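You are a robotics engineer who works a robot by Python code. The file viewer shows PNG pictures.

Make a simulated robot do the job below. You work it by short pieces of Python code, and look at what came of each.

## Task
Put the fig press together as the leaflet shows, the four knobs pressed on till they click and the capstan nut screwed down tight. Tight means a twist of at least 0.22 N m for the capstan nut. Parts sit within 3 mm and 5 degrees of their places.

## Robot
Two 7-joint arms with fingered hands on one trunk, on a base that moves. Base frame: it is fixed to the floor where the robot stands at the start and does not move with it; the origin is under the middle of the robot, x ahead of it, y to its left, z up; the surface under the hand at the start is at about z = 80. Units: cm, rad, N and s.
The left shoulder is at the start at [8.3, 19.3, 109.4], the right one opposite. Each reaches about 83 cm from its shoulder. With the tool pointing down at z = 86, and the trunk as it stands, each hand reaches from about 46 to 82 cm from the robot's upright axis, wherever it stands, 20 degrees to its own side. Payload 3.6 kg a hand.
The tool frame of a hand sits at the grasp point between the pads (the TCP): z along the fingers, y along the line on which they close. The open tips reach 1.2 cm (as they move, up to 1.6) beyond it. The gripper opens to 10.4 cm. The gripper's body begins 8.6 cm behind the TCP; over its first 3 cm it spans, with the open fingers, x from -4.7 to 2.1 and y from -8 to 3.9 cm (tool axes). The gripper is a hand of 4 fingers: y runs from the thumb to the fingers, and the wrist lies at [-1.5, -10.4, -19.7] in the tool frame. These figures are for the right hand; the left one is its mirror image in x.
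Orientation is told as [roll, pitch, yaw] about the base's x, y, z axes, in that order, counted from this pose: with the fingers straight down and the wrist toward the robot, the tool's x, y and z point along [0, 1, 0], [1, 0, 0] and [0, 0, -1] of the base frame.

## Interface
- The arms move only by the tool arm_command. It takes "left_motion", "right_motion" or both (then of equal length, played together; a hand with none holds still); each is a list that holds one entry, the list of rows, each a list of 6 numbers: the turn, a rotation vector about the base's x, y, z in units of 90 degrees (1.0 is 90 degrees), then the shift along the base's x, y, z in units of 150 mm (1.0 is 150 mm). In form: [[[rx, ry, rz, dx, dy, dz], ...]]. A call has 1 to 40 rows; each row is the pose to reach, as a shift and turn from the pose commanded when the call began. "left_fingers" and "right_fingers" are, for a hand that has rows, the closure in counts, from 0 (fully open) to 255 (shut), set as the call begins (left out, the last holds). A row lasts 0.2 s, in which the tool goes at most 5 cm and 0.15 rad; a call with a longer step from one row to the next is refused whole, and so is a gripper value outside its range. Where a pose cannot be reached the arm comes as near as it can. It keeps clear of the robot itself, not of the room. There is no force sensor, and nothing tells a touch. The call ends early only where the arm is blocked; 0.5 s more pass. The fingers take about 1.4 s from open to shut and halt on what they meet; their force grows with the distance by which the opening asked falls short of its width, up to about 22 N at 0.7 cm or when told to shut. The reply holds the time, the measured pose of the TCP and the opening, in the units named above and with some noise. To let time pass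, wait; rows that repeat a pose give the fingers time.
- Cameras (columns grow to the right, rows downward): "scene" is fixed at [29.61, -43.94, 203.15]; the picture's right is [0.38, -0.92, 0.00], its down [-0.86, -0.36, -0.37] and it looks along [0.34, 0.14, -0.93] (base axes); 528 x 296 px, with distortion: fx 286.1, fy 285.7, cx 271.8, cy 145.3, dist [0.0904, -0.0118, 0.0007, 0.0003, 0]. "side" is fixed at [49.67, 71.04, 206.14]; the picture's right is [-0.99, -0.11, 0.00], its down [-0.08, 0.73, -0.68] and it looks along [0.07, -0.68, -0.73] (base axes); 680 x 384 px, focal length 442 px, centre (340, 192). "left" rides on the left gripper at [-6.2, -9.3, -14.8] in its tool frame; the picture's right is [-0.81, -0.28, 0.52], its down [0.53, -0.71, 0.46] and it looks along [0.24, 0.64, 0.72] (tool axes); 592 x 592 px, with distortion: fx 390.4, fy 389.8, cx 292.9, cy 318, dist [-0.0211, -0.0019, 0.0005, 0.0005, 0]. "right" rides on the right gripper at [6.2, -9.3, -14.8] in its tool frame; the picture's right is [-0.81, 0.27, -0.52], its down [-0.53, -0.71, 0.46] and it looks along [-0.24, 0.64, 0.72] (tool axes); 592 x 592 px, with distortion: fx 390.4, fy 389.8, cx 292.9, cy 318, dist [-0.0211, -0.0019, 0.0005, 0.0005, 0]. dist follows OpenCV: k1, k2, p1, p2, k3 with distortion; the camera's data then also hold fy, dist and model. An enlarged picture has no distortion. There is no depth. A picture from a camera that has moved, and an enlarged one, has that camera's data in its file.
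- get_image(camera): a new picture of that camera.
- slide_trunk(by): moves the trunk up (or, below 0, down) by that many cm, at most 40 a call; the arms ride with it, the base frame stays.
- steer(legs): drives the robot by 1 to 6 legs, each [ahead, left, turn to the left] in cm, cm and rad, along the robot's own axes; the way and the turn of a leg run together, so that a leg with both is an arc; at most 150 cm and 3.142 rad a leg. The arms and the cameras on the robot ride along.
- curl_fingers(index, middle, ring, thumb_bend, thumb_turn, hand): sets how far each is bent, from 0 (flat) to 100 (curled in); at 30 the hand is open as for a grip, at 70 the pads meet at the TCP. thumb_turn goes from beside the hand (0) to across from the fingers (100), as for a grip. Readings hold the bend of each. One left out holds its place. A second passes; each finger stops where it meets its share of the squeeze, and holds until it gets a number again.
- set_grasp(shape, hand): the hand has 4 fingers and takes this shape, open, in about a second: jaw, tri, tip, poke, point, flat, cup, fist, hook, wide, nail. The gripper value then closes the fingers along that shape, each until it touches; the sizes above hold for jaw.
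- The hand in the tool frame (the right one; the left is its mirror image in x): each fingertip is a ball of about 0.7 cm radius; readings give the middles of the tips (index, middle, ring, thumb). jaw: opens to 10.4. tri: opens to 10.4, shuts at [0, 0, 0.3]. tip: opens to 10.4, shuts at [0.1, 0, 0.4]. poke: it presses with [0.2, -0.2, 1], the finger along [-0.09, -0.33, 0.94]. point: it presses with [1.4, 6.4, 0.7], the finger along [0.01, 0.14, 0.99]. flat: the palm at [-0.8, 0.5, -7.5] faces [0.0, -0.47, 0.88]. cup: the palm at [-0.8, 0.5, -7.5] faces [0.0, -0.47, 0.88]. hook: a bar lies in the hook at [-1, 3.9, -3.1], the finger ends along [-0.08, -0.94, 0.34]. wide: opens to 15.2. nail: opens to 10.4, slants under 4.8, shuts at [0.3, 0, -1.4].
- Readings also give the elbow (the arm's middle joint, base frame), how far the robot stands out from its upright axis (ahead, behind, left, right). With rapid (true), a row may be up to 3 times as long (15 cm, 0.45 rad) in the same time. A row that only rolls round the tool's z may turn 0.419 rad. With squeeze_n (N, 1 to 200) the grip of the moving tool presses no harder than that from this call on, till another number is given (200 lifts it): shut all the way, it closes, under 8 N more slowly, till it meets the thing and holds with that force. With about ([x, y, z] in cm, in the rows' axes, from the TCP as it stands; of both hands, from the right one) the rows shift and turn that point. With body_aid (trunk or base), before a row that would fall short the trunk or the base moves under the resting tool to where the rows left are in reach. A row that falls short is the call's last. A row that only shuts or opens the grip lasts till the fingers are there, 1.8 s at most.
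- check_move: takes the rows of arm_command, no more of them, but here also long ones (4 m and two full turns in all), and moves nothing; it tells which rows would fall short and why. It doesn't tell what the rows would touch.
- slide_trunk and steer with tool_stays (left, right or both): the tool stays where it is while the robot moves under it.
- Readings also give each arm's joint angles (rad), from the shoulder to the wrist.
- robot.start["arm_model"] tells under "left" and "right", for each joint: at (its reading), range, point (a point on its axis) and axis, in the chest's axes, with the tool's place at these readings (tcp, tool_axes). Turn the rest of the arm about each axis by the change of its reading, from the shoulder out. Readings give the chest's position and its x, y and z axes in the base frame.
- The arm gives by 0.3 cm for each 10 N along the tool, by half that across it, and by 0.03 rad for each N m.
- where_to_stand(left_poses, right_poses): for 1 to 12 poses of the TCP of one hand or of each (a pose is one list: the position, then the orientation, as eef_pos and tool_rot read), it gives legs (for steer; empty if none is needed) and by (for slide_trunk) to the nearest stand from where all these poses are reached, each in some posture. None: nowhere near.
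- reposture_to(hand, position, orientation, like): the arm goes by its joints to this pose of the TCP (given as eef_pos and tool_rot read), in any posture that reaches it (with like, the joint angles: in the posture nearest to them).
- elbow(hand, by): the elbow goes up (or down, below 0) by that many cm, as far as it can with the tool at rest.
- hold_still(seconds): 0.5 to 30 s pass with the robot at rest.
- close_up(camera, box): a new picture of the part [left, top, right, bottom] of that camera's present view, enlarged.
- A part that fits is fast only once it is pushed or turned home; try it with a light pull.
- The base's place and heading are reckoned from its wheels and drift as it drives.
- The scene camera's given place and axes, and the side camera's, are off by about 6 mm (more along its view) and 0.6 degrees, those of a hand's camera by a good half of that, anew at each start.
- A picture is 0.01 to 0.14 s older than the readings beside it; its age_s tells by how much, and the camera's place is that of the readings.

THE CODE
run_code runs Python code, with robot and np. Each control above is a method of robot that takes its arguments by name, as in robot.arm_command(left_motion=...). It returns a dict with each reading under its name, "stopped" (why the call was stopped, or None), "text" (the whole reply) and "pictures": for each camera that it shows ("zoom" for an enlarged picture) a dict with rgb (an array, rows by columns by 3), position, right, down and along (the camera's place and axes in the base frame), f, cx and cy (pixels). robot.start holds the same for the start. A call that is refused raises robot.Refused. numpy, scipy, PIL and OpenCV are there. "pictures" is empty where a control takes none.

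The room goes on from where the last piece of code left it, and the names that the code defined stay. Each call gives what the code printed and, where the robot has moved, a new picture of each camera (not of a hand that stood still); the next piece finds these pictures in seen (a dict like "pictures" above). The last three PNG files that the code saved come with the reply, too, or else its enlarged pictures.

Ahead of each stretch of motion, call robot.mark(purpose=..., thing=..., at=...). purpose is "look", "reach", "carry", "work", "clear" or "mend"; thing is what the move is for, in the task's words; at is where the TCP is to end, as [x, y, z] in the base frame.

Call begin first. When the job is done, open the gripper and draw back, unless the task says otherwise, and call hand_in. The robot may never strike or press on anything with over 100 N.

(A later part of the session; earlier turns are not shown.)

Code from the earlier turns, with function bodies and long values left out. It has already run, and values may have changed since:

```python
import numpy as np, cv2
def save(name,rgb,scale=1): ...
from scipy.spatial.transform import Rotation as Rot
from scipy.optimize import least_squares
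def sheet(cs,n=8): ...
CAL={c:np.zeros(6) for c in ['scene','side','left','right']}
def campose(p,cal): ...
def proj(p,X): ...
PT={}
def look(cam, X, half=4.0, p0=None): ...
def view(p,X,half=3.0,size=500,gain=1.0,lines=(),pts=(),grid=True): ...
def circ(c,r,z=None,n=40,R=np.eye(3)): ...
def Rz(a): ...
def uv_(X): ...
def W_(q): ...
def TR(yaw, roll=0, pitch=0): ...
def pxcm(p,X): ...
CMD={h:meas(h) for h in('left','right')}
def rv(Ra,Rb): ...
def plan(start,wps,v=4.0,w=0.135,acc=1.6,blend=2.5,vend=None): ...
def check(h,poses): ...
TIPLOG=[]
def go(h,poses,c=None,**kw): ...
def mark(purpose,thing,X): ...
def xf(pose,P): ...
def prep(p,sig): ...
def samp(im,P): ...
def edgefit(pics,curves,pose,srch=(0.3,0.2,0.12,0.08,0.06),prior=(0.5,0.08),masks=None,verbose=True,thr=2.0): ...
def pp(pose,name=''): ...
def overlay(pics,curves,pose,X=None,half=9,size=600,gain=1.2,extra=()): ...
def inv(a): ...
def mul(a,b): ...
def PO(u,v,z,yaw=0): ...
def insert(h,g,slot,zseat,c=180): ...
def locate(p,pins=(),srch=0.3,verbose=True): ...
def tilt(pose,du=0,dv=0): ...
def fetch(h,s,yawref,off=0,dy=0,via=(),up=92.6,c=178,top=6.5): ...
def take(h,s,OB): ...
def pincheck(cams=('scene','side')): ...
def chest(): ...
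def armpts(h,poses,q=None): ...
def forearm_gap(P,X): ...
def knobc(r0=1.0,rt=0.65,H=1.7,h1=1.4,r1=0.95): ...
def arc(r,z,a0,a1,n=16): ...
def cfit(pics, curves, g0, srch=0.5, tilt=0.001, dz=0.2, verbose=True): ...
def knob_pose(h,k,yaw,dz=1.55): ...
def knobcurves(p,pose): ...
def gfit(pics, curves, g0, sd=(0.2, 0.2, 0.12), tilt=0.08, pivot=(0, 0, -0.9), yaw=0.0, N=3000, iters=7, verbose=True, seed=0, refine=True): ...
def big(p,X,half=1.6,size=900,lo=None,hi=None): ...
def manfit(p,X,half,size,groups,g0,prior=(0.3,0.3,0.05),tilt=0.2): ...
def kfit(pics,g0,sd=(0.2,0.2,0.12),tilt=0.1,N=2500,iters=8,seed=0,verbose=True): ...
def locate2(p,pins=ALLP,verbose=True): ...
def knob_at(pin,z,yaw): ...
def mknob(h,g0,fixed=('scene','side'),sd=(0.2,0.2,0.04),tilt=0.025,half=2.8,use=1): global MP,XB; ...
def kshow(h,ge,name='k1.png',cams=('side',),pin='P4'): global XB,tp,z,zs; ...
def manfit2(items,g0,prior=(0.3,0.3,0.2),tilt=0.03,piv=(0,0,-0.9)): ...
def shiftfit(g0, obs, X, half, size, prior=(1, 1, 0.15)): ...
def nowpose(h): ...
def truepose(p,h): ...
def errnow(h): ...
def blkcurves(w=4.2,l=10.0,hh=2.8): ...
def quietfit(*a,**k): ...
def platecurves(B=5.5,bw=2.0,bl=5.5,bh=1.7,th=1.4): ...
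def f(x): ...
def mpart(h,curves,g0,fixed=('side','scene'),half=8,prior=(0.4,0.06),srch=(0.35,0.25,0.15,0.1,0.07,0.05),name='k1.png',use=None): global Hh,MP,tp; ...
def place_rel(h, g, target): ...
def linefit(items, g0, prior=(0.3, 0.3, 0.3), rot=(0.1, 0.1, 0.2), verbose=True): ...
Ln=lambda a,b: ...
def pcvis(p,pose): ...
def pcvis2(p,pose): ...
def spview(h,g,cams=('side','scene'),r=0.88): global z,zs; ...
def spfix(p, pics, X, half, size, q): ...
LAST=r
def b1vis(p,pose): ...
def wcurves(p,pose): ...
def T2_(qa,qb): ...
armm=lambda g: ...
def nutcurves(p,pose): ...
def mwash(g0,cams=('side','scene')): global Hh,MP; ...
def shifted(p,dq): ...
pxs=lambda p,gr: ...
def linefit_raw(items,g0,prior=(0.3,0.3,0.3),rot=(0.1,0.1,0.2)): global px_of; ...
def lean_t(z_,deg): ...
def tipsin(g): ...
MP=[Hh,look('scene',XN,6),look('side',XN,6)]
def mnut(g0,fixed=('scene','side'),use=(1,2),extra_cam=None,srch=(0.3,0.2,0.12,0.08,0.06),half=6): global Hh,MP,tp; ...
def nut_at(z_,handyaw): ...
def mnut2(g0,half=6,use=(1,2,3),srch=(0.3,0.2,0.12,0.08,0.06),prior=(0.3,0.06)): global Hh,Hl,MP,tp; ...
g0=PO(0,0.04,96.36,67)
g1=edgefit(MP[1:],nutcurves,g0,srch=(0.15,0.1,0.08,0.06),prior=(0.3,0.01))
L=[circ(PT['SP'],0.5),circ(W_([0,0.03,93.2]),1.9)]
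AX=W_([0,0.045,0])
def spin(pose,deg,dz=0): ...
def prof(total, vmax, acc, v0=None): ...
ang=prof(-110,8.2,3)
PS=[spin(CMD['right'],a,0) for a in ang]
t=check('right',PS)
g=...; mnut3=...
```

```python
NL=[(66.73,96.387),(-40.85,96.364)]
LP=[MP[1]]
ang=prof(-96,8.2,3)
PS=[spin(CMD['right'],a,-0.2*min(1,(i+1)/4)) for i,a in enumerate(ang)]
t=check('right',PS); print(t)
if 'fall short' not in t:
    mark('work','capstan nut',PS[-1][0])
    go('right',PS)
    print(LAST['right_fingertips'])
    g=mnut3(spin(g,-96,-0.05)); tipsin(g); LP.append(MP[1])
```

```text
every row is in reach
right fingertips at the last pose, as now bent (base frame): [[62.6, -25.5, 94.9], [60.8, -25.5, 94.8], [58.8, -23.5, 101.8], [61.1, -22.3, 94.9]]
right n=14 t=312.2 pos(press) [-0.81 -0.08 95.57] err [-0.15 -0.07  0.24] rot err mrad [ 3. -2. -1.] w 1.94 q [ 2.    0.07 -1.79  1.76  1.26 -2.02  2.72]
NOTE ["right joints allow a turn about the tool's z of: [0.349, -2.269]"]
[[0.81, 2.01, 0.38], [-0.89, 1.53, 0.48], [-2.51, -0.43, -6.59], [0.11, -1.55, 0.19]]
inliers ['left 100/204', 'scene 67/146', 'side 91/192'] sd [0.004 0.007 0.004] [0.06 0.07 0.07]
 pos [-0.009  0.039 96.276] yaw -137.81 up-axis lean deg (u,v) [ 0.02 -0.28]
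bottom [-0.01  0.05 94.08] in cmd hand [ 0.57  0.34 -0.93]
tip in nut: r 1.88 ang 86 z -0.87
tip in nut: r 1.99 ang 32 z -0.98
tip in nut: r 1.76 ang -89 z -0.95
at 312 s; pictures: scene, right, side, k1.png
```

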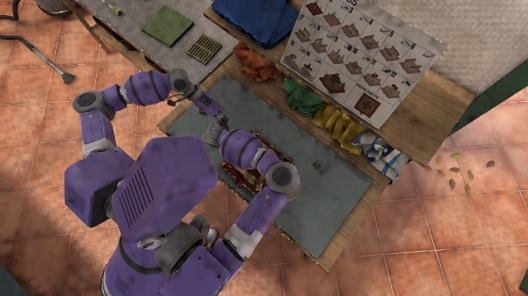

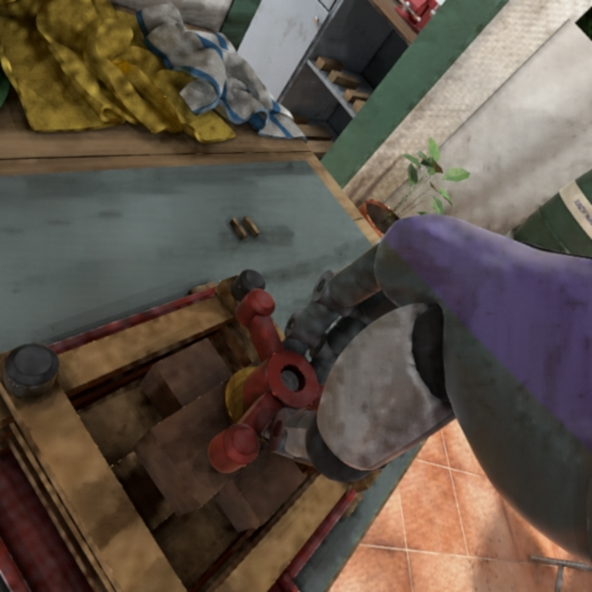

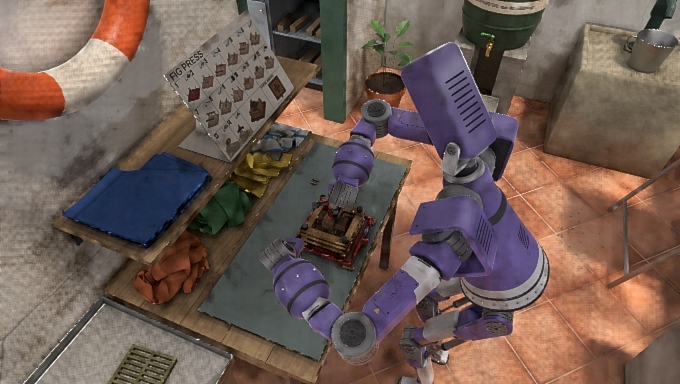

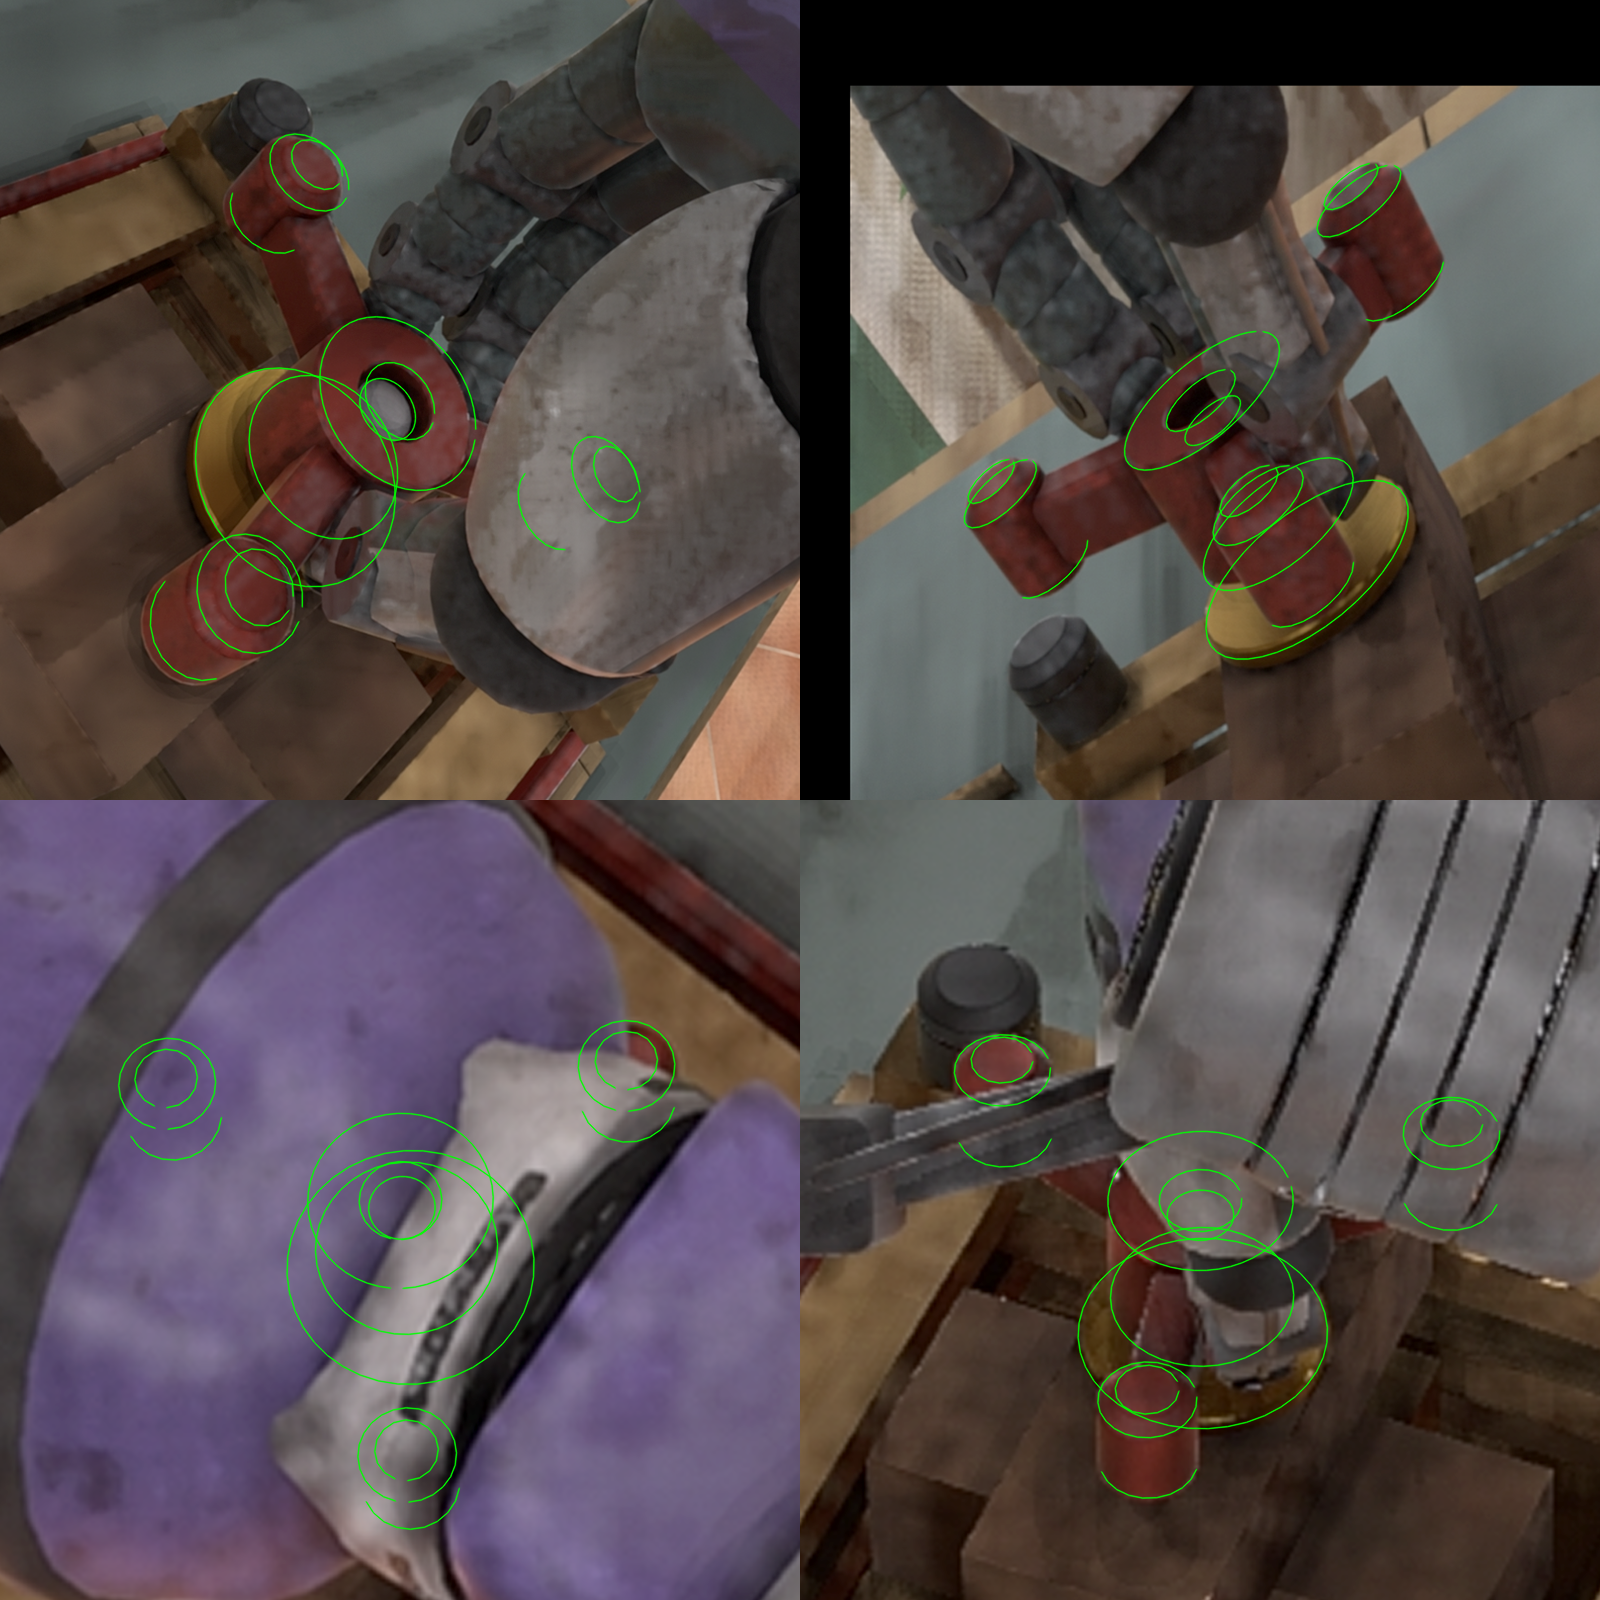

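```python
print(set((t[0],t[1]) for t in TIPLOG))
for t in TIPLOG:
    if t[1] in('poke','point'): print(t)
def axfit(pics,z0,yaw0,srch=(0.2,0.12,0.08,0.06),uv0=(-0.005,0.045),verbose=True):
    # nut held on the spindle axis: only height and yaw are free
    x=np.array([z0,yaw0],float); mk=lambda x:PO(uv0[0],uv0[1],x[0],x[1])
    for s in srch:
        data=[]
        for p in pics:
            cv=nutcurves(p,mk(x)); k=pxcm(p,mk(x)[0]); im=prep(p,round(max(0.7,k/60),1)); H,W=im.shape[:2]
            Ps=[];U=[];N=[]
            for c in cv:
                u=proj(p,xf(mk(x),c)); t=np.gradient(u,axis=0); n=np.c_[t[:,1],-t[:,0]]; n/=np.linalg.norm(n,axis=1)[:,None]+1e-9
                Ps.append(c);U.append(u);N.append(n)
            Ps,U,N=np.vstack(Ps),np.vstack(U),np.vstack(N)
            sp=max(1.6,s*k); ts=np.arange(-sp-1,sp+1.01,0.25); Q=U[:,None]+ts[None,:,None]*N[:,None]
            gr=np.linalg.norm(samp(im,Q+0.5*N[:,None])-samp(im,Q-0.5*N[:,None]),axis=-1)
            lm=np.zeros_like(gr,bool); lm[:,1:-1]=(gr[:,1:-1]>=gr[:,:-2])&(gr[:,1:-1]>=gr[:,2:])
            sc=gr*lm*np.exp(-0.5*(ts/sp)**2); i=sc.argmax(1); ok=sc.max(1)>2
            data.append((p,Ps[ok],(U+ts[i][:,None]*N)[ok],N[ok],k))
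        f=lambda x:np.concatenate([((proj(p,xf(mk(x),P))-E)*N).sum(1)/k/0.025 for p,P,E,N,k in data])
        x=least_squares(f,x,loss='cauchy',f_scale=1.0,x_scale=[0.01,0.2]).x
    if verbose: print('z %.3f yaw %.2f inl %d/%d'%(x[0],x[1],(np.abs(f(x))<1).sum(),len(f(x))))
    return x
DVL=LP[0]['dv']; print(LP[0]['dv'],LP[1]['dv'])
for p,y in zip(LP,(-40.85,-137.8)):
    q=dict(p); q['dv']=DVL; axfit([q],96.32,y)
print([t for t in TIPLOG if t[1]=='tri'][-12:])
```

```text
{('left', 'nail'), ('left', 'tip'), ('left', 'tri'), ('right', 'tri')}
[-0.036 -0.155 -0.2   -0.006 -0.001 -0.   ] [-0.008 -0.124 -0.166 -0.006 -0.    -0.001]
z 96.347 yaw -40.97 inl 110/210
z 96.327 yaw -137.86 inl 116/205
[('right', 'tri', 255, 3.39, [[0.73, 2.3, 0.3], [-0.78, 1.98, 0.25], [-2.52, -0.7, -6.11], [0.08, -1.46, 0.05]]), ('right', 'tri', None, 2.06, [[0.88, 1.93, 0.35], [-0.94, 1.49, 0.33], [-2.44, -0.38, -6.57], [0.22, -1.65, 0.27]]), ('right', 'tri', None, 2.08, [[0.88, 1.93, 0.35], [-0.94, 1.49, 0.33], [-2.44, -0.38, -6.57], [0.22, -1.65, 0.27]]), ('right', 'tri', 255, 2.26, [[0.82, 1.76, 0.46], [-0.94, 1.49, 0.33], [-2.54, -0.52, -6.25], [0.1, -1.75, 0.19]]), ('right', 'tri', 255, 2.01, [[0.82, 1.76, 0.46], [-0.94, 1.49, 0.33], [-2.51, -0.43, -6.59], [0.11, -1.68, 0.15]]), ('right', 'tri', None, 1.85, [[0.82, 2.02, 0.36], [-0.85, 1.5, 0.51], [-2.51, -0.43, -6.59], [0.11, -1.55, 0.19]]), ('right', 'tri', None, 1.85, [[0.82, 2.02, 0.36], [-0.85, 1.5, 0.51], [-2.51, -0.43, -6.59], [0.11, -1.55, 0.19]]), ('right', 'tri', None, 1.84, [[0.82, 2.02, 0.36], [-0.85, 1.5, 0.51], [-2.51, -0.43, -6.59], [0.11, -1.55, 0.19]]), ('right', 'tri', None, 1.84, [[0.82, 2.02, 0.36], [-0.85, 1.5, 0.51], [-2.51, -0.43, -6.59], [0.11, -1.55, 0.19]]), ('right', 'tri', None, 1.84, [[0.82, 2.02, 0.36], [-0.85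, 1.5, 0.51], [-2.51, -0.43, -6.59], [0.11, -1.55, 0.19]]), ('right', 'tri', None, 1.91, [[0.9, 1.87, 0.49], [-0.85, 1.5, 0.51], [-2.51, -0.43, -6.59], [0.11, -1.55, 0.19]]), ('right', 'tri', None, 1.94, [[0.81, 2.01, 0.38], [-0.89, 1.53, 0.48], [-2.51, -0.43, -6.59], [0.11, -1.55, 0.19]])]
at 312 s; pictures: none, as the robot has not moved
```

```python
def warp_to(p,ref):
    # same physical camera: map the zoom p into the zoom ref by the zoom axes (reading noise is removed after)
    Ra=np.c_[p['right'],p['down'],p['along']]; Rb=np.c_[ref['right'],ref['down'],ref['along']]
    Ka=np.array([[p['f'],0,p['cx']],[0,p['f'],p['cy']],[0,0,1]]); Kb=np.array([[ref['f'],0,ref['cx']],[0,ref['f'],ref['cy']],[0,0,1]])
    return Kb@Rb.T@Ra@np.linalg.inv(Ka)
REF=LP[0]; Hh_,Ww_=REF['rgb'].shape[:2]; print(Hh_,Ww_,[ (p['f'],p['cx'],p['cy'],p['position']) for p in LP])
def regto(p,ref=REF):
    a=cv2.cvtColor(ref['rgb'],cv2.COLOR_RGB2GRAY).astype(np.float32); M=warp_to(p,ref)
    b=cv2.warpPerspective(p['rgb'],M,(Ww_,Hh_),flags=cv2.INTER_CUBIC); bg=cv2.cvtColor(b,cv2.COLOR_RGB2GRAY).astype(np.float32)
    out=[]
    for X in [W_([7,7,90.8]),W_([-1.2,1.5,93.1]),W_([0,5,92.8]),W_([-1.9,3,92.8])]:
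        u=np.round(proj(ref,X)).astype(int); r=28
        if u.min()<r+12 or u[0]>Ww_-r-12 or u[1]>Hh_-r-12: continue
        t=cv2.GaussianBlur(a,(0,0),1.5)[u[1]-r:u[1]+r,u[0]-r:u[0]+r]; s=cv2.GaussianBlur(bg,(0,0),1.5)[u[1]-r-10:u[1]+r+10,u[0]-r-10:u[0]+r+10]
        c=cv2.matchTemplate(s,t,cv2.TM_CCOEFF_NORMED); j,i=np.unravel_index(c.argmax(),c.shape)
        if 0<i<20 and 0<j<20:
            dx=i-10+0.5*(c[j,i-1]-c[j,i+1])/(c[j,i-1]-2*c[j,i]+c[j,i+1]); dy=j-10+0.5*(c[j-1,i]-c[j+1,i])/(c[j-1,i]-2*c[j,i]+c[j+1,i]); out.append((dx,dy,c.max()))
    return b,np.array(out)
b,o=regto(LP[1]); print(o.round(2),pxcm(REF,g[0]))
save('k1.png',np.hstack([REF['rgb'],b]))
```

```text
592 592 [(1491.7, 333.9, 1118.7, array([ 63.98,   8.16, 108.9 ])), (1491.7, 337.2, 1117.6, array([ 63.95,   8.18, 108.9 ]))]
[[-1.06 -1.27  0.93]
 [-5.56  8.05  0.85]
 [-0.78  2.84  0.87]] 49.76555115191206
at 312 s; pictures: k1.png
```

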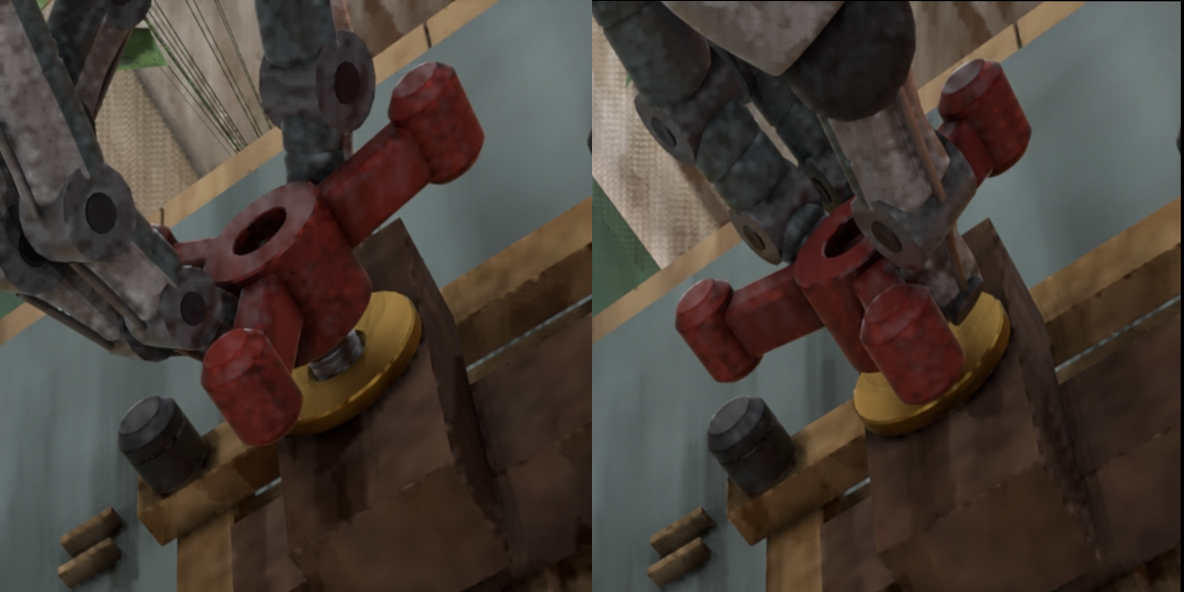

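```python
def aligned(p,ref=REF):
    b,_=regto(p,ref)
    a=cv2.GaussianBlur(cv2.cvtColor(ref['rgb'],cv2.COLOR_RGB2GRAY).astype(np.float32),(0,0),1.2); bg=cv2.GaussianBlur(cv2.cvtColor(b,cv2.COLOR_RGB2GRAY).astype(np.float32),(0,0),1.2)
    out=[]
    for (u,v,r) in[(155,425,40),(90,550,32),(545,235,28),(400,232,16)]:
        t=a[v-r:v+r,u-r:u+r]; s=bg[v-r-8:v+r+8,u-r-8:u+r+8]
        c=cv2.matchTemplate(s,t,cv2.TM_CCOEFF_NORMED); j,i=np.unravel_index(c.argmax(),c.shape)
        if 0<i<16 and 0<j<16:
            out.append((i-8+0.5*(c[j,i-1]-c[j,i+1])/(c[j,i-1]-2*c[j,i]+c[j,i+1]),j-8+0.5*(c[j-1,i]-c[j+1,i])/(c[j-1,i]-2*c[j,i]+c[j+1,i]),c.max()))
    out=np.array(out); print(out.round(2).tolist())
    d=out[0,:2]
    q={k:v for k,v in ref.items() if k in('position','right','down','along','f','cx','cy','cam','dv','fy','dist')}
    q['rgb']=cv2.warpAffine(b,np.array([[1,0,-d[0]],[0,1,-d[1]]]),(Ww_,Hh_),flags=cv2.INTER_CUBIC); return q
print(REF.keys())
A0=aligned(LP[0]);A1=aligned(LP[1])
x0=axfit([A0],96.32,-40.85); x1=axfit([A1],96.3,-137.8)
save('k1.png',sheet([view(a,W_([0,0,95]),5,800,1.5,lines=[xf(PO(-0.005,0.045,*x),c) for c in nutcurves(a,PO(-0.005,0.045,*x))]+[circ(W_([0,0.03,93.2]),1.9)],grid=False) for a,x in((A0,x0),(A1,x1))],2))
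```

```text
dict_keys(['position', 'right', 'down', 'along', 'f', 'cx', 'cy', 'age_s', 'rgb', 'cam', 'dv', 'g0.8'])
[[0.01, 0.03, 1.0], [0.02, 0.01, 1.0], [0.1, 0.1, 1.0], [0.01, 0.11, 1.0]]
[[-2.97, 0.15, 0.99], [-2.41, -0.2, 0.97], [-2.16, 0.11, 0.94], [-3.05, 0.01, 0.93]]
z 96.344 yaw -41.03 inl 110/211
z 96.301 yaw -138.05 inl 115/206
at 312 s; pictures: k1.png
```

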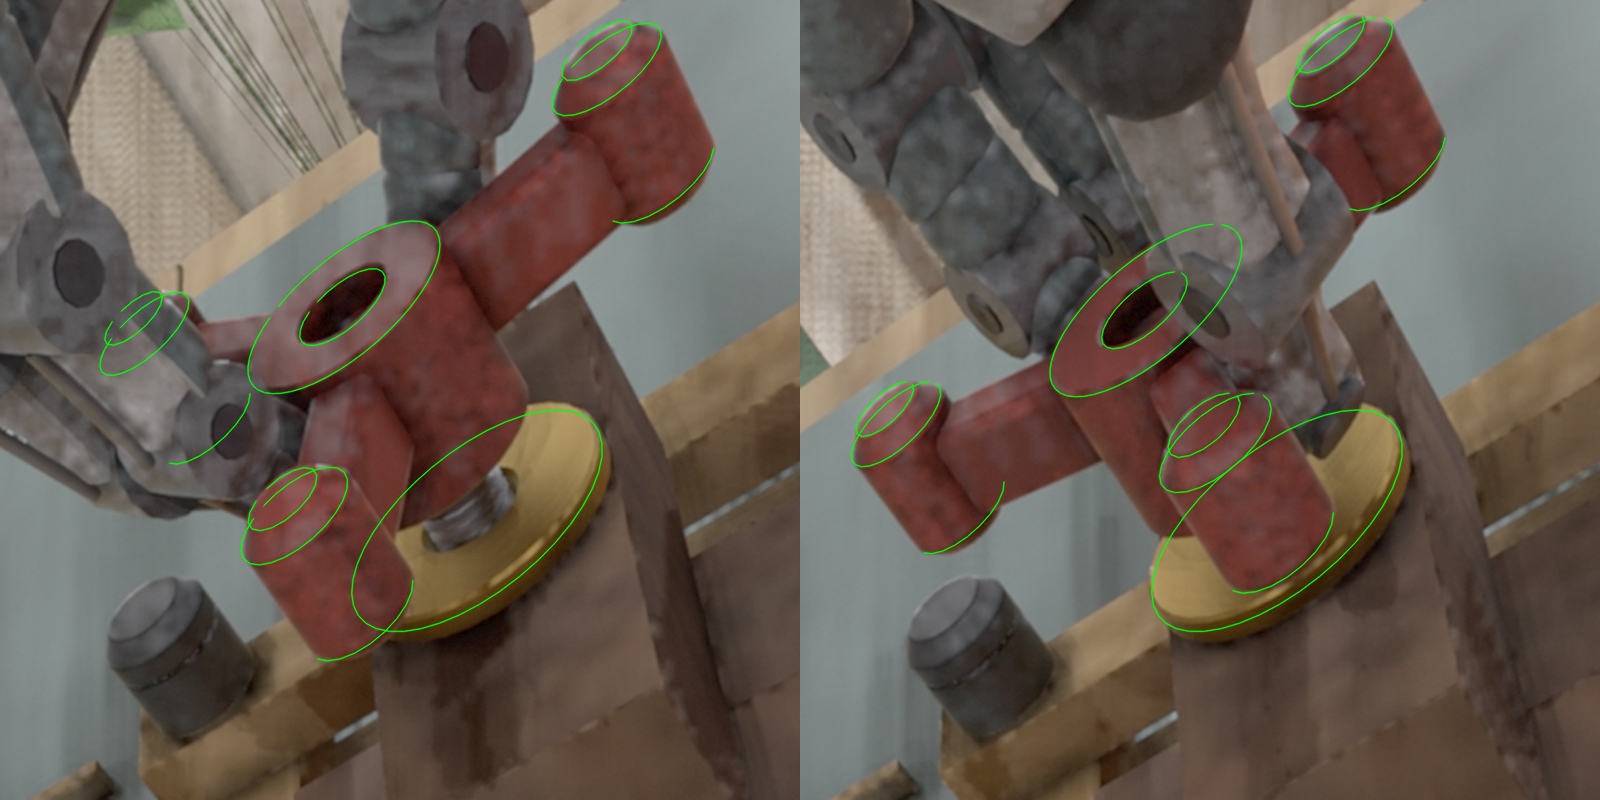

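```python
def pokeR(yaw,frac=0.5):
    R=TR(yaw); d=np.array([-0.09,-0.33,0.94]); d/=np.linalg.norm(d)
    ax=np.cross(d,[0,0,1.]); a=np.arcsin(np.linalg.norm(ax)); ax/=np.linalg.norm(ax)
    return R@Rot.from_rotvec(ax*a*frac).as_matrix()
RP=pokeR(20); print((RP@np.array([-0.09,-0.33,0.94])).round(2))
TIPB=np.array([0.26,0.03,0.34])
def fpose(ang,r,z,R=None):
    R=RP if R is None else R
    return (W_([r*np.cos(np.radians(ang)),0.045+r*np.sin(np.radians(ang)),z])-R@TIPB,R)
p0,R0_=CMD['right']
top=fpose(-70,2.7,98.9)
PS=[CMD['right']]*2+plan(CMD['right'],[(p0+[0,0,3.0],R0_,1.6,0.7),(top[0],top[1],4.0)])
print(len(PS)); 
for p,R in PS: print(uv_(p).round(2),np.degrees(np.linalg.norm(rv(R0_,R))).round(1))
t=check('right',PS); print(t)
```

```text
[-0.16 -0.05 -0.99]
16
[-0.65 -0.01 95.33] 0.0
[-0.65 -0.01 95.33] 0.0
[-0.65 -0.01 96.54] 0.0
[-0.65 -0.02 98.12] 0.3
[-0.56 -0.18 98.38] 4.8
[-0.42 -0.42 98.46] 12.0
[-0.27 -0.69 98.55] 19.7
[-0.11 -0.95 98.63] 27.4
[ 0.04 -1.21 98.72] 35.0
[ 0.19 -1.47 98.8 ] 42.7
[ 0.34 -1.74 98.88] 50.3
[ 0.49 -2.   98.97] 58.0
[ 0.64 -2.26 99.05] 65.7
[ 0.79 -2.52 99.13] 73.2
[ 0.89 -2.7  99.19] 78.5
[ 0.94 -2.78 99.22] 80.8
every row is in reach
right fingertips at the last pose, as now bent (base frame): [[64.0, -26.0, 99.1], [63.7, -27.7, 98.8], [60.7, -29.8, 105.4], [60.6, -26.9, 98.7]]
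at 312 s; pictures: scene, side
```

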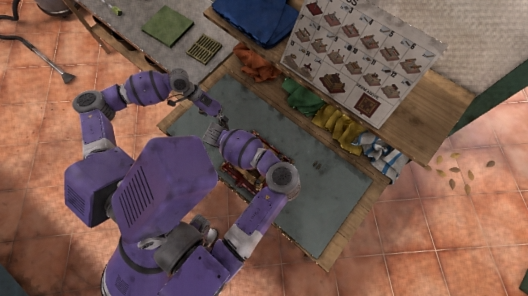

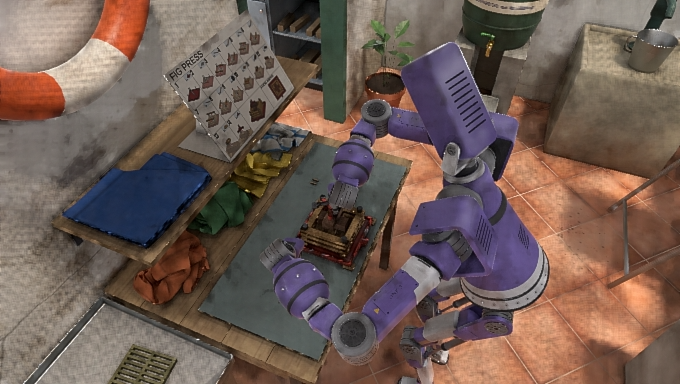

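```python
PS=[CMD['right']]*2+plan(CMD['right'],[(p0+[0,0,3.3],R0_,1.6,0.7),(top[0],top[1],4.0)])
mark('reach','capstan nut',PS[-1][0])
go('right',PS,c=160)
LAST=robot.set_grasp(shape='poke',hand='right'); print(LAST['right_fingertips'],LAST['right_bend'],LAST['right_width'])
def lnut(z0,yaw0,srch=(0.2,0.12,0.08,0.06)):
    global AL
    p=look('left',W_([0,0.045,94.8]),6); AL=aligned(p); x=axfit([AL],z0,yaw0,srch=srch); return x
x=lnut(96.3,-138)
zs=[look(c,W_([0,0,96]),7) for c in('side','scene')]
gg=PO(-0.005,0.045,*x)
tips=[xf(CMD['right'],np.array(t)) for t in LAST['right_fingertips']]
print([uv_(t).round(2) for t in tips])
save('k1.png',sheet([view(a,W_([0,0,96.5]),6,700,1.4,lines=[xf(gg,c) for c in nutcurves(a,gg)],pts=tips,grid=False) for a in [AL]+zs],3))
```

```text
right n=17 t=316.9 pos(press) [ 0.83 -2.74 99.33] err [-0.1   0.04  0.11] rot err mrad [1. 0. 4.] w 4.01 q [ 2.25  0.67 -2.05  2.31  0.62 -1.06  1.67]
NOTE ["right joints allow a turn about the tool's z of: [1.745, -0.873]"]
[[0.26, 0.4, 0.41], [-0.87, -0.33, -4.17], [-2.55, -0.71, -5.06], [1.17, 0.03, -3.76]] [68.0, 90.0, 92.0, 100.0, 92.0] 0.03
[[0.36, -1.1, 0.99], [-0.33, -1.08, 0.95], [1.99, -1.85, 0.9], [1.17, -2.1, 0.93]]
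z 96.287 yaw -138.40 inl 111/210
[array([ 1.28, -2.36, 98.89]), array([  0.34,  -4.12, 103.23]), array([  0.44,  -5.91, 103.97]), array([  0.03,  -2.05, 102.98])]
at 318 s; pictures: scene, right, side
```

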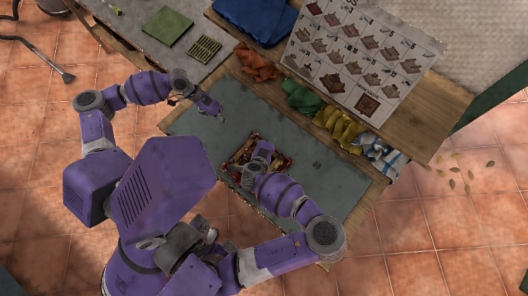

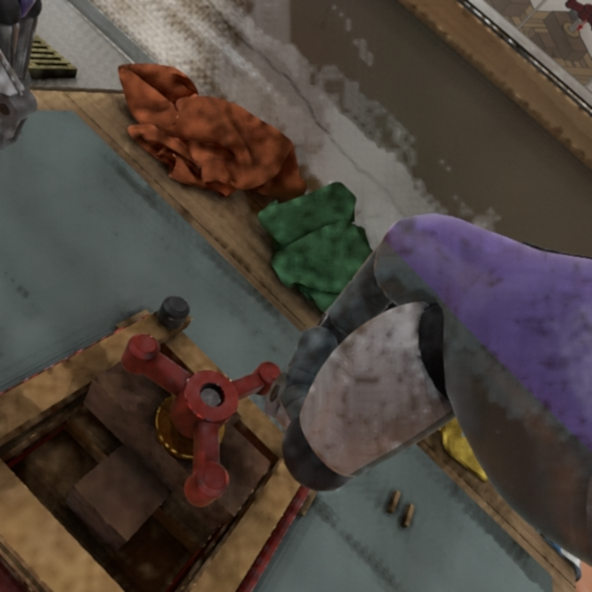

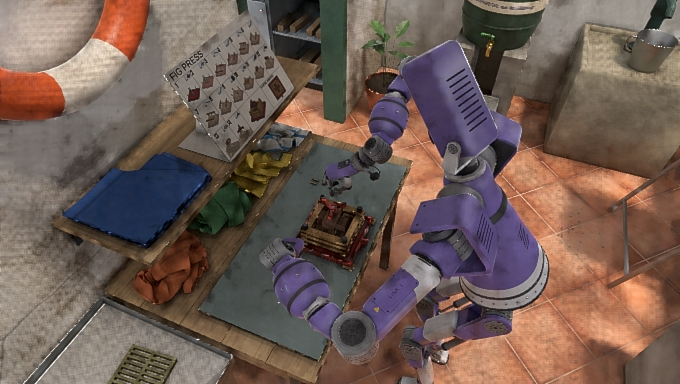

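```python
zl=look('left',W_([0,-1,97.5]),7); zl['dv']=DVL
zs=[look(c,W_([0,-1,97.5]),7) for c in('side','scene')]
save('k2.png',sheet([view(a,W_([0,-1,98]),6.5,700,1.4,lines=[xf(gg,c) for c in nutcurves(a,gg)],pts=tips,grid=False) for a in [zl]+zs],3))
print(robot.get_image(camera='right')['right_fingertips'], errnow('right'))
```

```text
Traceback (most recent call last):
  File "code182", line 4, in <module>
    print(robot.get_image(camera='right')['right_fingertips'], errnow('right'))
          ~~~~~~~~~~~~~~~~~~~~~~~~~~~~~~~^^^^^^^^^^^^^^^^^^^^
KeyError: 'right_fingertips'
at 318 s; pictures: none, as the robot has not moved
```

```python
save('k3.png',sheet([view(a,W_([0,-1,98]),6.5,700,1.4,lines=[xf(gg,c) for c in nutcurves(a,gg)],pts=tips,grid=False) for a in [zl]+zs],3))
import os; print(os.getcwd(),[ (f,os.path.getsize(f)) for f in os.listdir('.') if f.startswith('k')])
print(errnow('right'))
```

```text
/workdir/runs/start0 [('k1.png', 1383374), ('k3.png', 1418258), ('k2.png', 1418258)]
right err now [0.12 0.05 0.11]
[0.115 0.046 0.111]
at 318 s; pictures: none, as the robot has not moved
```

View /workdir/runs/start0/k3.png

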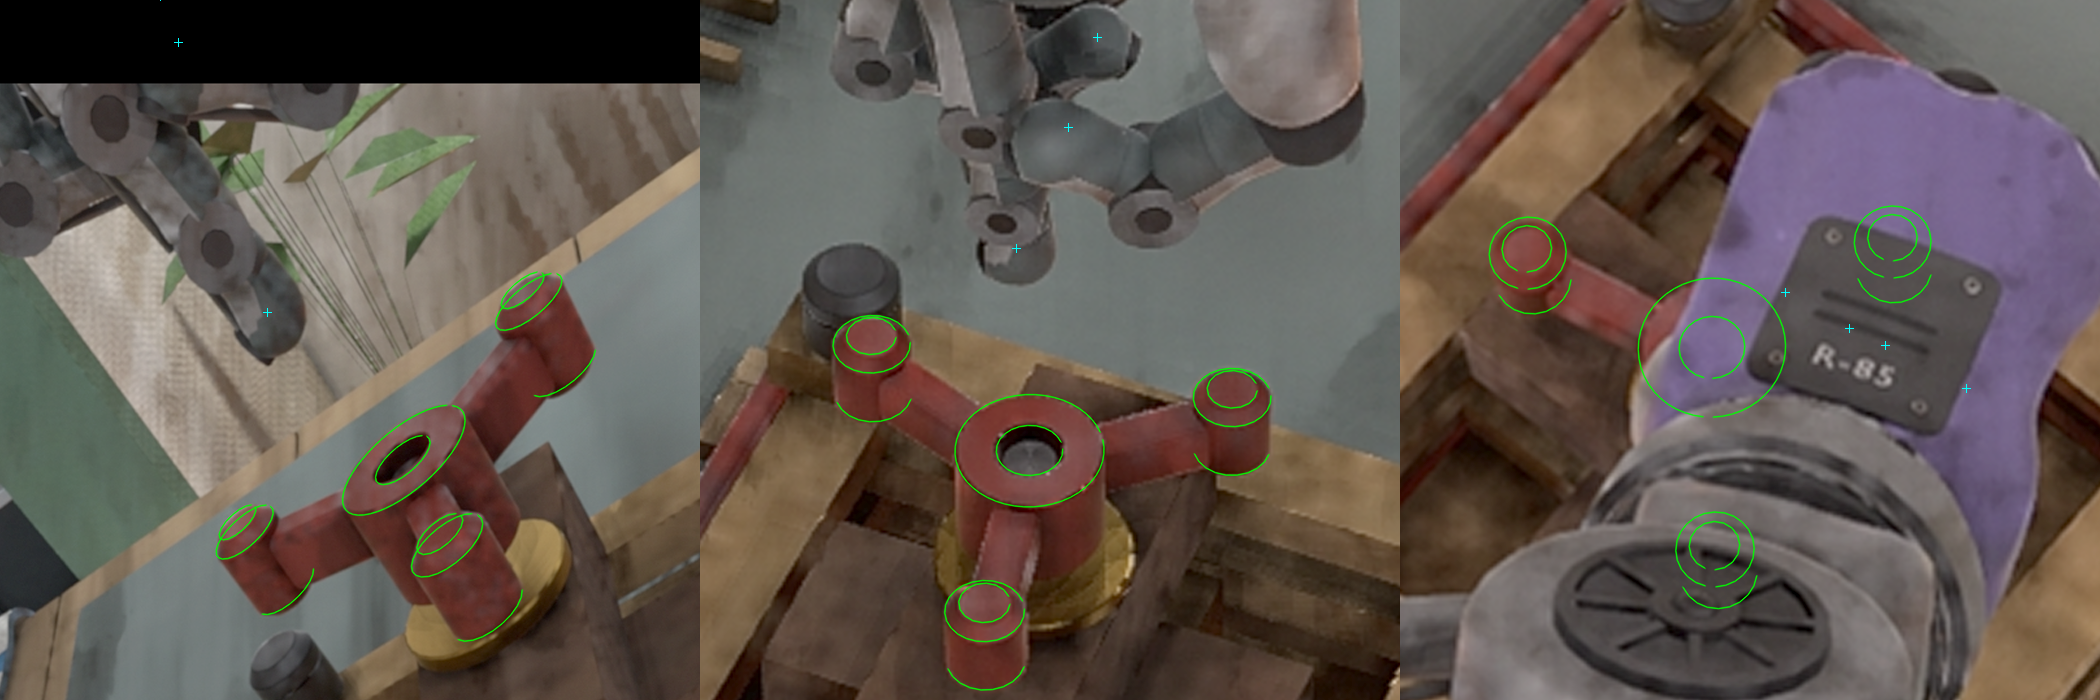

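```python
def unview(p,X,half,size,xy):
    C,R=campose(p,CAL[p['cam']]); q=(np.asarray(X,float)-C)@R
    uv=proj(p,X); h=p['f']*half/q[2]; s=size/(2*h); return uv+(np.array(xy,float)-size/2)/s
def tri2(obs,X0):
    r=least_squares(lambda X:np.concatenate([(proj(p,X)-u)/pxcm(p,X0) for p,u in obs]),X0); return r.x,np.abs(r.fun).max()
Xc=W_([0,-1,98])
for nm,a,b_ in[('thumb joint',(320,88),(452,218)),('index dip',(210,247),(300,224)),('index pip',(108,117),(280,137)),('tip',(267,322),(316,245))]:
    X,e=tri2([(zl,unview(zl,Xc,6.5,700,a)),(zs[0],unview(zs[0],Xc,6.5,700,b_))],Xc); print(nm,uv_(X).round(2),round(e,2))
TIPB=np.array([0.26,0.4,0.41])
PITCH=0.175
def crank(a0,total,zc0,r=2.7,step=28,R=None,acc=9):
    an=prof(-total,step,acc)
    return [fpose(a0+a,r,zc0+PITCH*a/360,R) for a in an]
print(check('right',[fpose(-70,2.7,95.5)]+crank(-70,720,95.5)))
```

```text
thumb joint [ -1.62  -2.05 101.23] 0.01
index dip [  1.21  -1.42 100.54] 0.05
index pip [  1.44  -1.2  102.98] 0.03
tip [ 1.41 -2.62 98.68] 0.03
every row is in reach
right fingertips at the last pose, as now bent (base frame): [[62.2, -26.7, 95.1], [60.7, -28.1, 99.4], [60.3, -29.7, 100.2], [61.0, -25.9, 99.1]]
at 318 s; pictures: scene, side
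```

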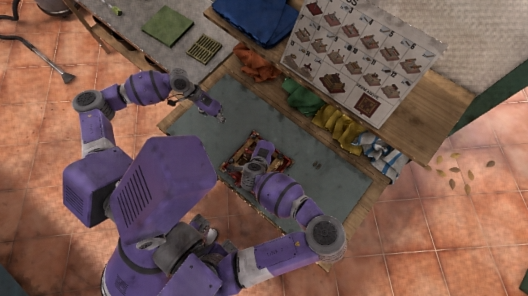

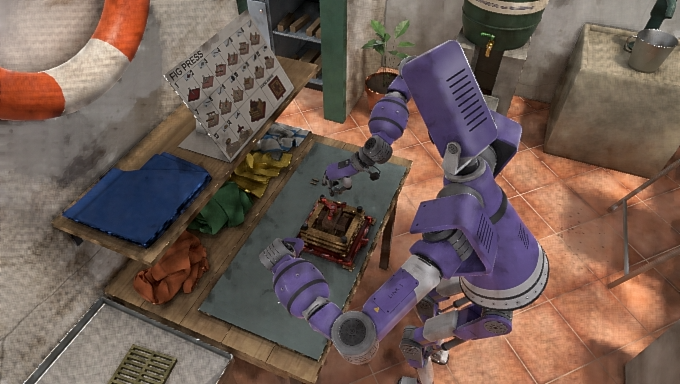

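```python
RP=pokeR(20,0.25)
zc=96.29-0.68
ent=fpose(-84,2.8,zc)
mid=fpose(-76,2.8,zc+1.6)
PS=plan(CMD['right'],[(mid[0],RP,1.6,0.8),(ent[0],RP,1.0)],vend=0.7)
PS+=crank(-84,28+720,zc,r=2.8,step=28,acc=4)
print(len(PS)); t=check('right',PS); print(t)
if len(PS)<=40 and 'fall short' not in t:
    mark('work','capstan nut',PS[-1][0])
    go('right',PS); print(LAST['right_fingertips'],LAST['right_bend']); errnow('right')
    def shownut(x):
        global gg,zs
        zs=[look(c,W_([0,0,95]),7) for c in('side','scene')]+[look('right',W_([0,0,95]),7)]
        gg=PO(-0.005,0.045,*x); tips=[xf(CMD['right'],np.array(LAST['right_fingertips'][0]))]
        save('k1.png',sheet([view(a,W_([0,0,95]),6,700,1.4,lines=[xf(gg,c) for c in nutcurves(a,gg)],pts=tips,grid=False) for a in [AL]+zs],2))
    x=lnut(96.29-0.35,-138.4,srch=(0.4,0.3,0.2,0.12,0.08,0.06)); shownut(x)
```

```text
37
every row is in reach
right fingertips at the last pose, as now bent (base frame): [[60.3, -26.2, 95.2], [59.2, -27.4, 99.6], [58.8, -29.1, 100.5], [59.4, -25.3, 99.2]]
right n=37 t=326.2 pos(press) [-1.16 -3.02 95.48] err [ 0.2  -0.07 -0.14] rot err mrad [0. 2. 1.] w 0.03 q [ 2.2   0.63 -2.08  2.32  0.63 -1.1   1.69]
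NOTE ["right joints allow a turn about the tool's z of: [1.571, -0.873]"]
[[0.22, 0.05, 0.32], [-0.85, -0.37, -4.74], [-2.55, -0.8, -5.62], [0.58, -0.32, -4.12]] [70.0, 93.0, 95.0, 100.0, 100.0]
right err now [ 0.38  0.05 -0.01]
[[-3.1, 1.69, 0.95], [-1.74, 0.2, 0.87], [-1.63, -0.21, 0.94]]
z 95.941 yaw -133.34 inl 96/209
at 326 s; pictures: scene, right, side, k1.png
```

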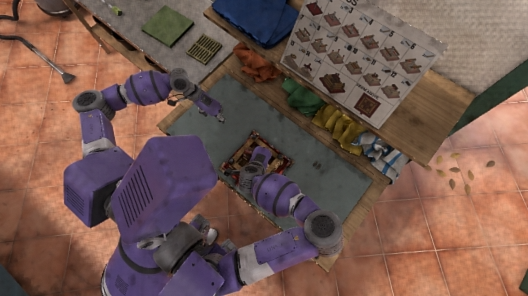

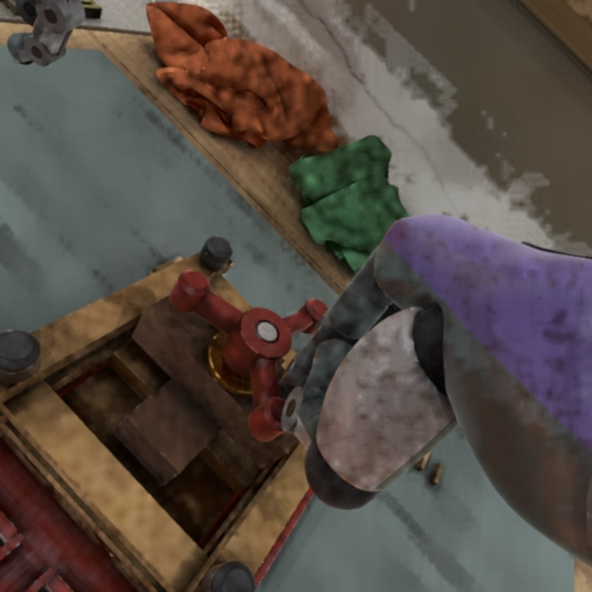

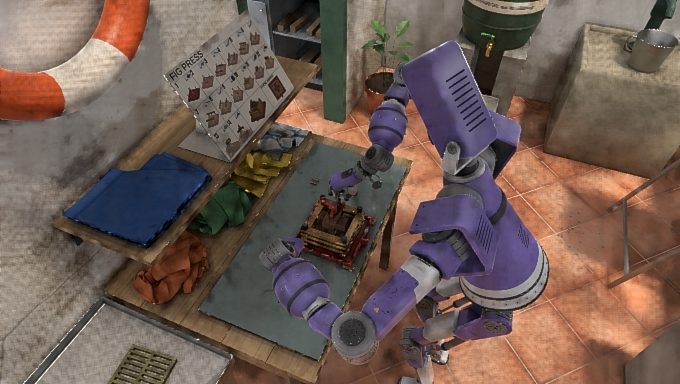

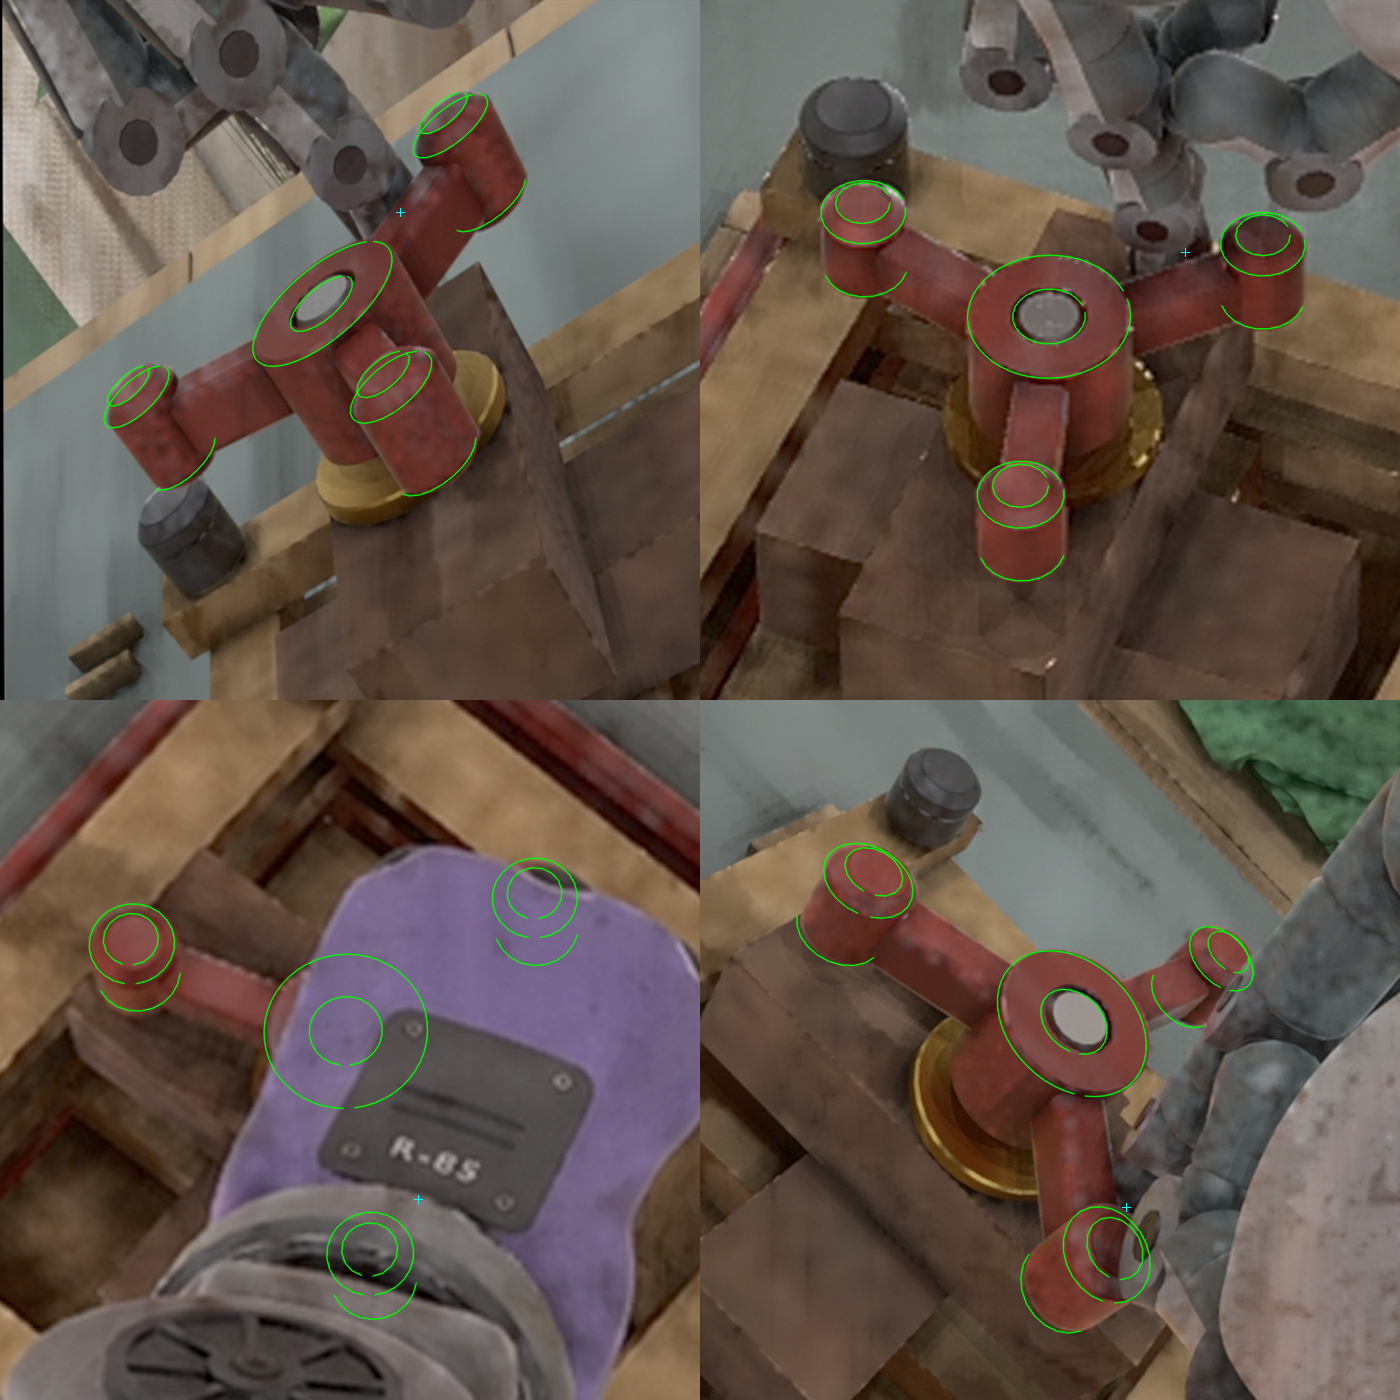

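```python
TIPB=np.array([0.22,0.05,0.32])
tp_=uv_(xf(CMD['right'],TIPB)); a0=np.degrees(np.arctan2(tp_[1]-0.045,tp_[0])); print(tp_.round(2),a0,np.hypot(tp_[0],tp_[1]-0.045))
TOT=870
PS=crank(a0,TOT,95.94-0.68,r=2.8,step=28,acc=5)
print(len(PS)); t=check('right',PS); print(t)
if len(PS)<=40 and 'fall short' not in t:
    mark('work','capstan nut',PS[-1][0])
    go('right',PS); print(LAST['right_fingertips'],LAST['right_bend']); errnow('right')
    x=lnut(95.94-PITCH*TOT/360,-133.3-TOT+720,srch=(0.4,0.3,0.2,0.12,0.08,0.06)); shownut(x); errnow('right')
```

```text
[-1.37 -2.71 95.31] -116.41267916974675 3.078529186810714
36
every row is in reach
right fingertips at the last pose, as now bent (base frame): [[62.6, -21.2, 94.7], [61.8, -22.5, 99.7], [61.5, -24.1, 100.5], [61.9, -21.0, 99.1]]
right n=36 t=333.9 pos(press) [-0.58  2.68 95.1 ] err [-0.41  0.08 -0.05] rot err mrad [-1.  9.  4.] w 0.03 q [ 2.14  0.44 -2.    2.2   0.69 -1.16  1.71]
NOTE ["right joints allow a turn about the tool's z of: [1.745, -0.873]"]
[[0.3, -0.4, 0.21], [-0.85, -0.37, -4.74], [-2.55, -0.8, -5.62], [0.55, -0.39, -4.02]] [72.0, 93.0, 95.0, 100.0, 100.0]
right err now [-0.09  0.01  0.07]
[]
Traceback (most recent call last):
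  File "code186", line 9, in <module>
    x=lnut(95.94-PITCH*TOT/360,-133.3-TOT+720,srch=(0.4,0.3,0.2,0.12,0.08,0.06)); shownut(x); errnow('right')
  File "code181", line 7, in lnut
    p=look('left',W_([0,0.045,94.8]),6); AL=aligned(p); x=axfit([AL],z0,yaw0,srch=srch); return x
                                            ~~~~~~~^^^
  File "code179", line 11, in aligned
    d=out[0,:2]
      ~~~^^^^^^
IndexError: too many indices for array: array is 1-dimensional, but 2 were indexed
at 334 s; pictures: scene, right, side, 3865_zoom.png
```

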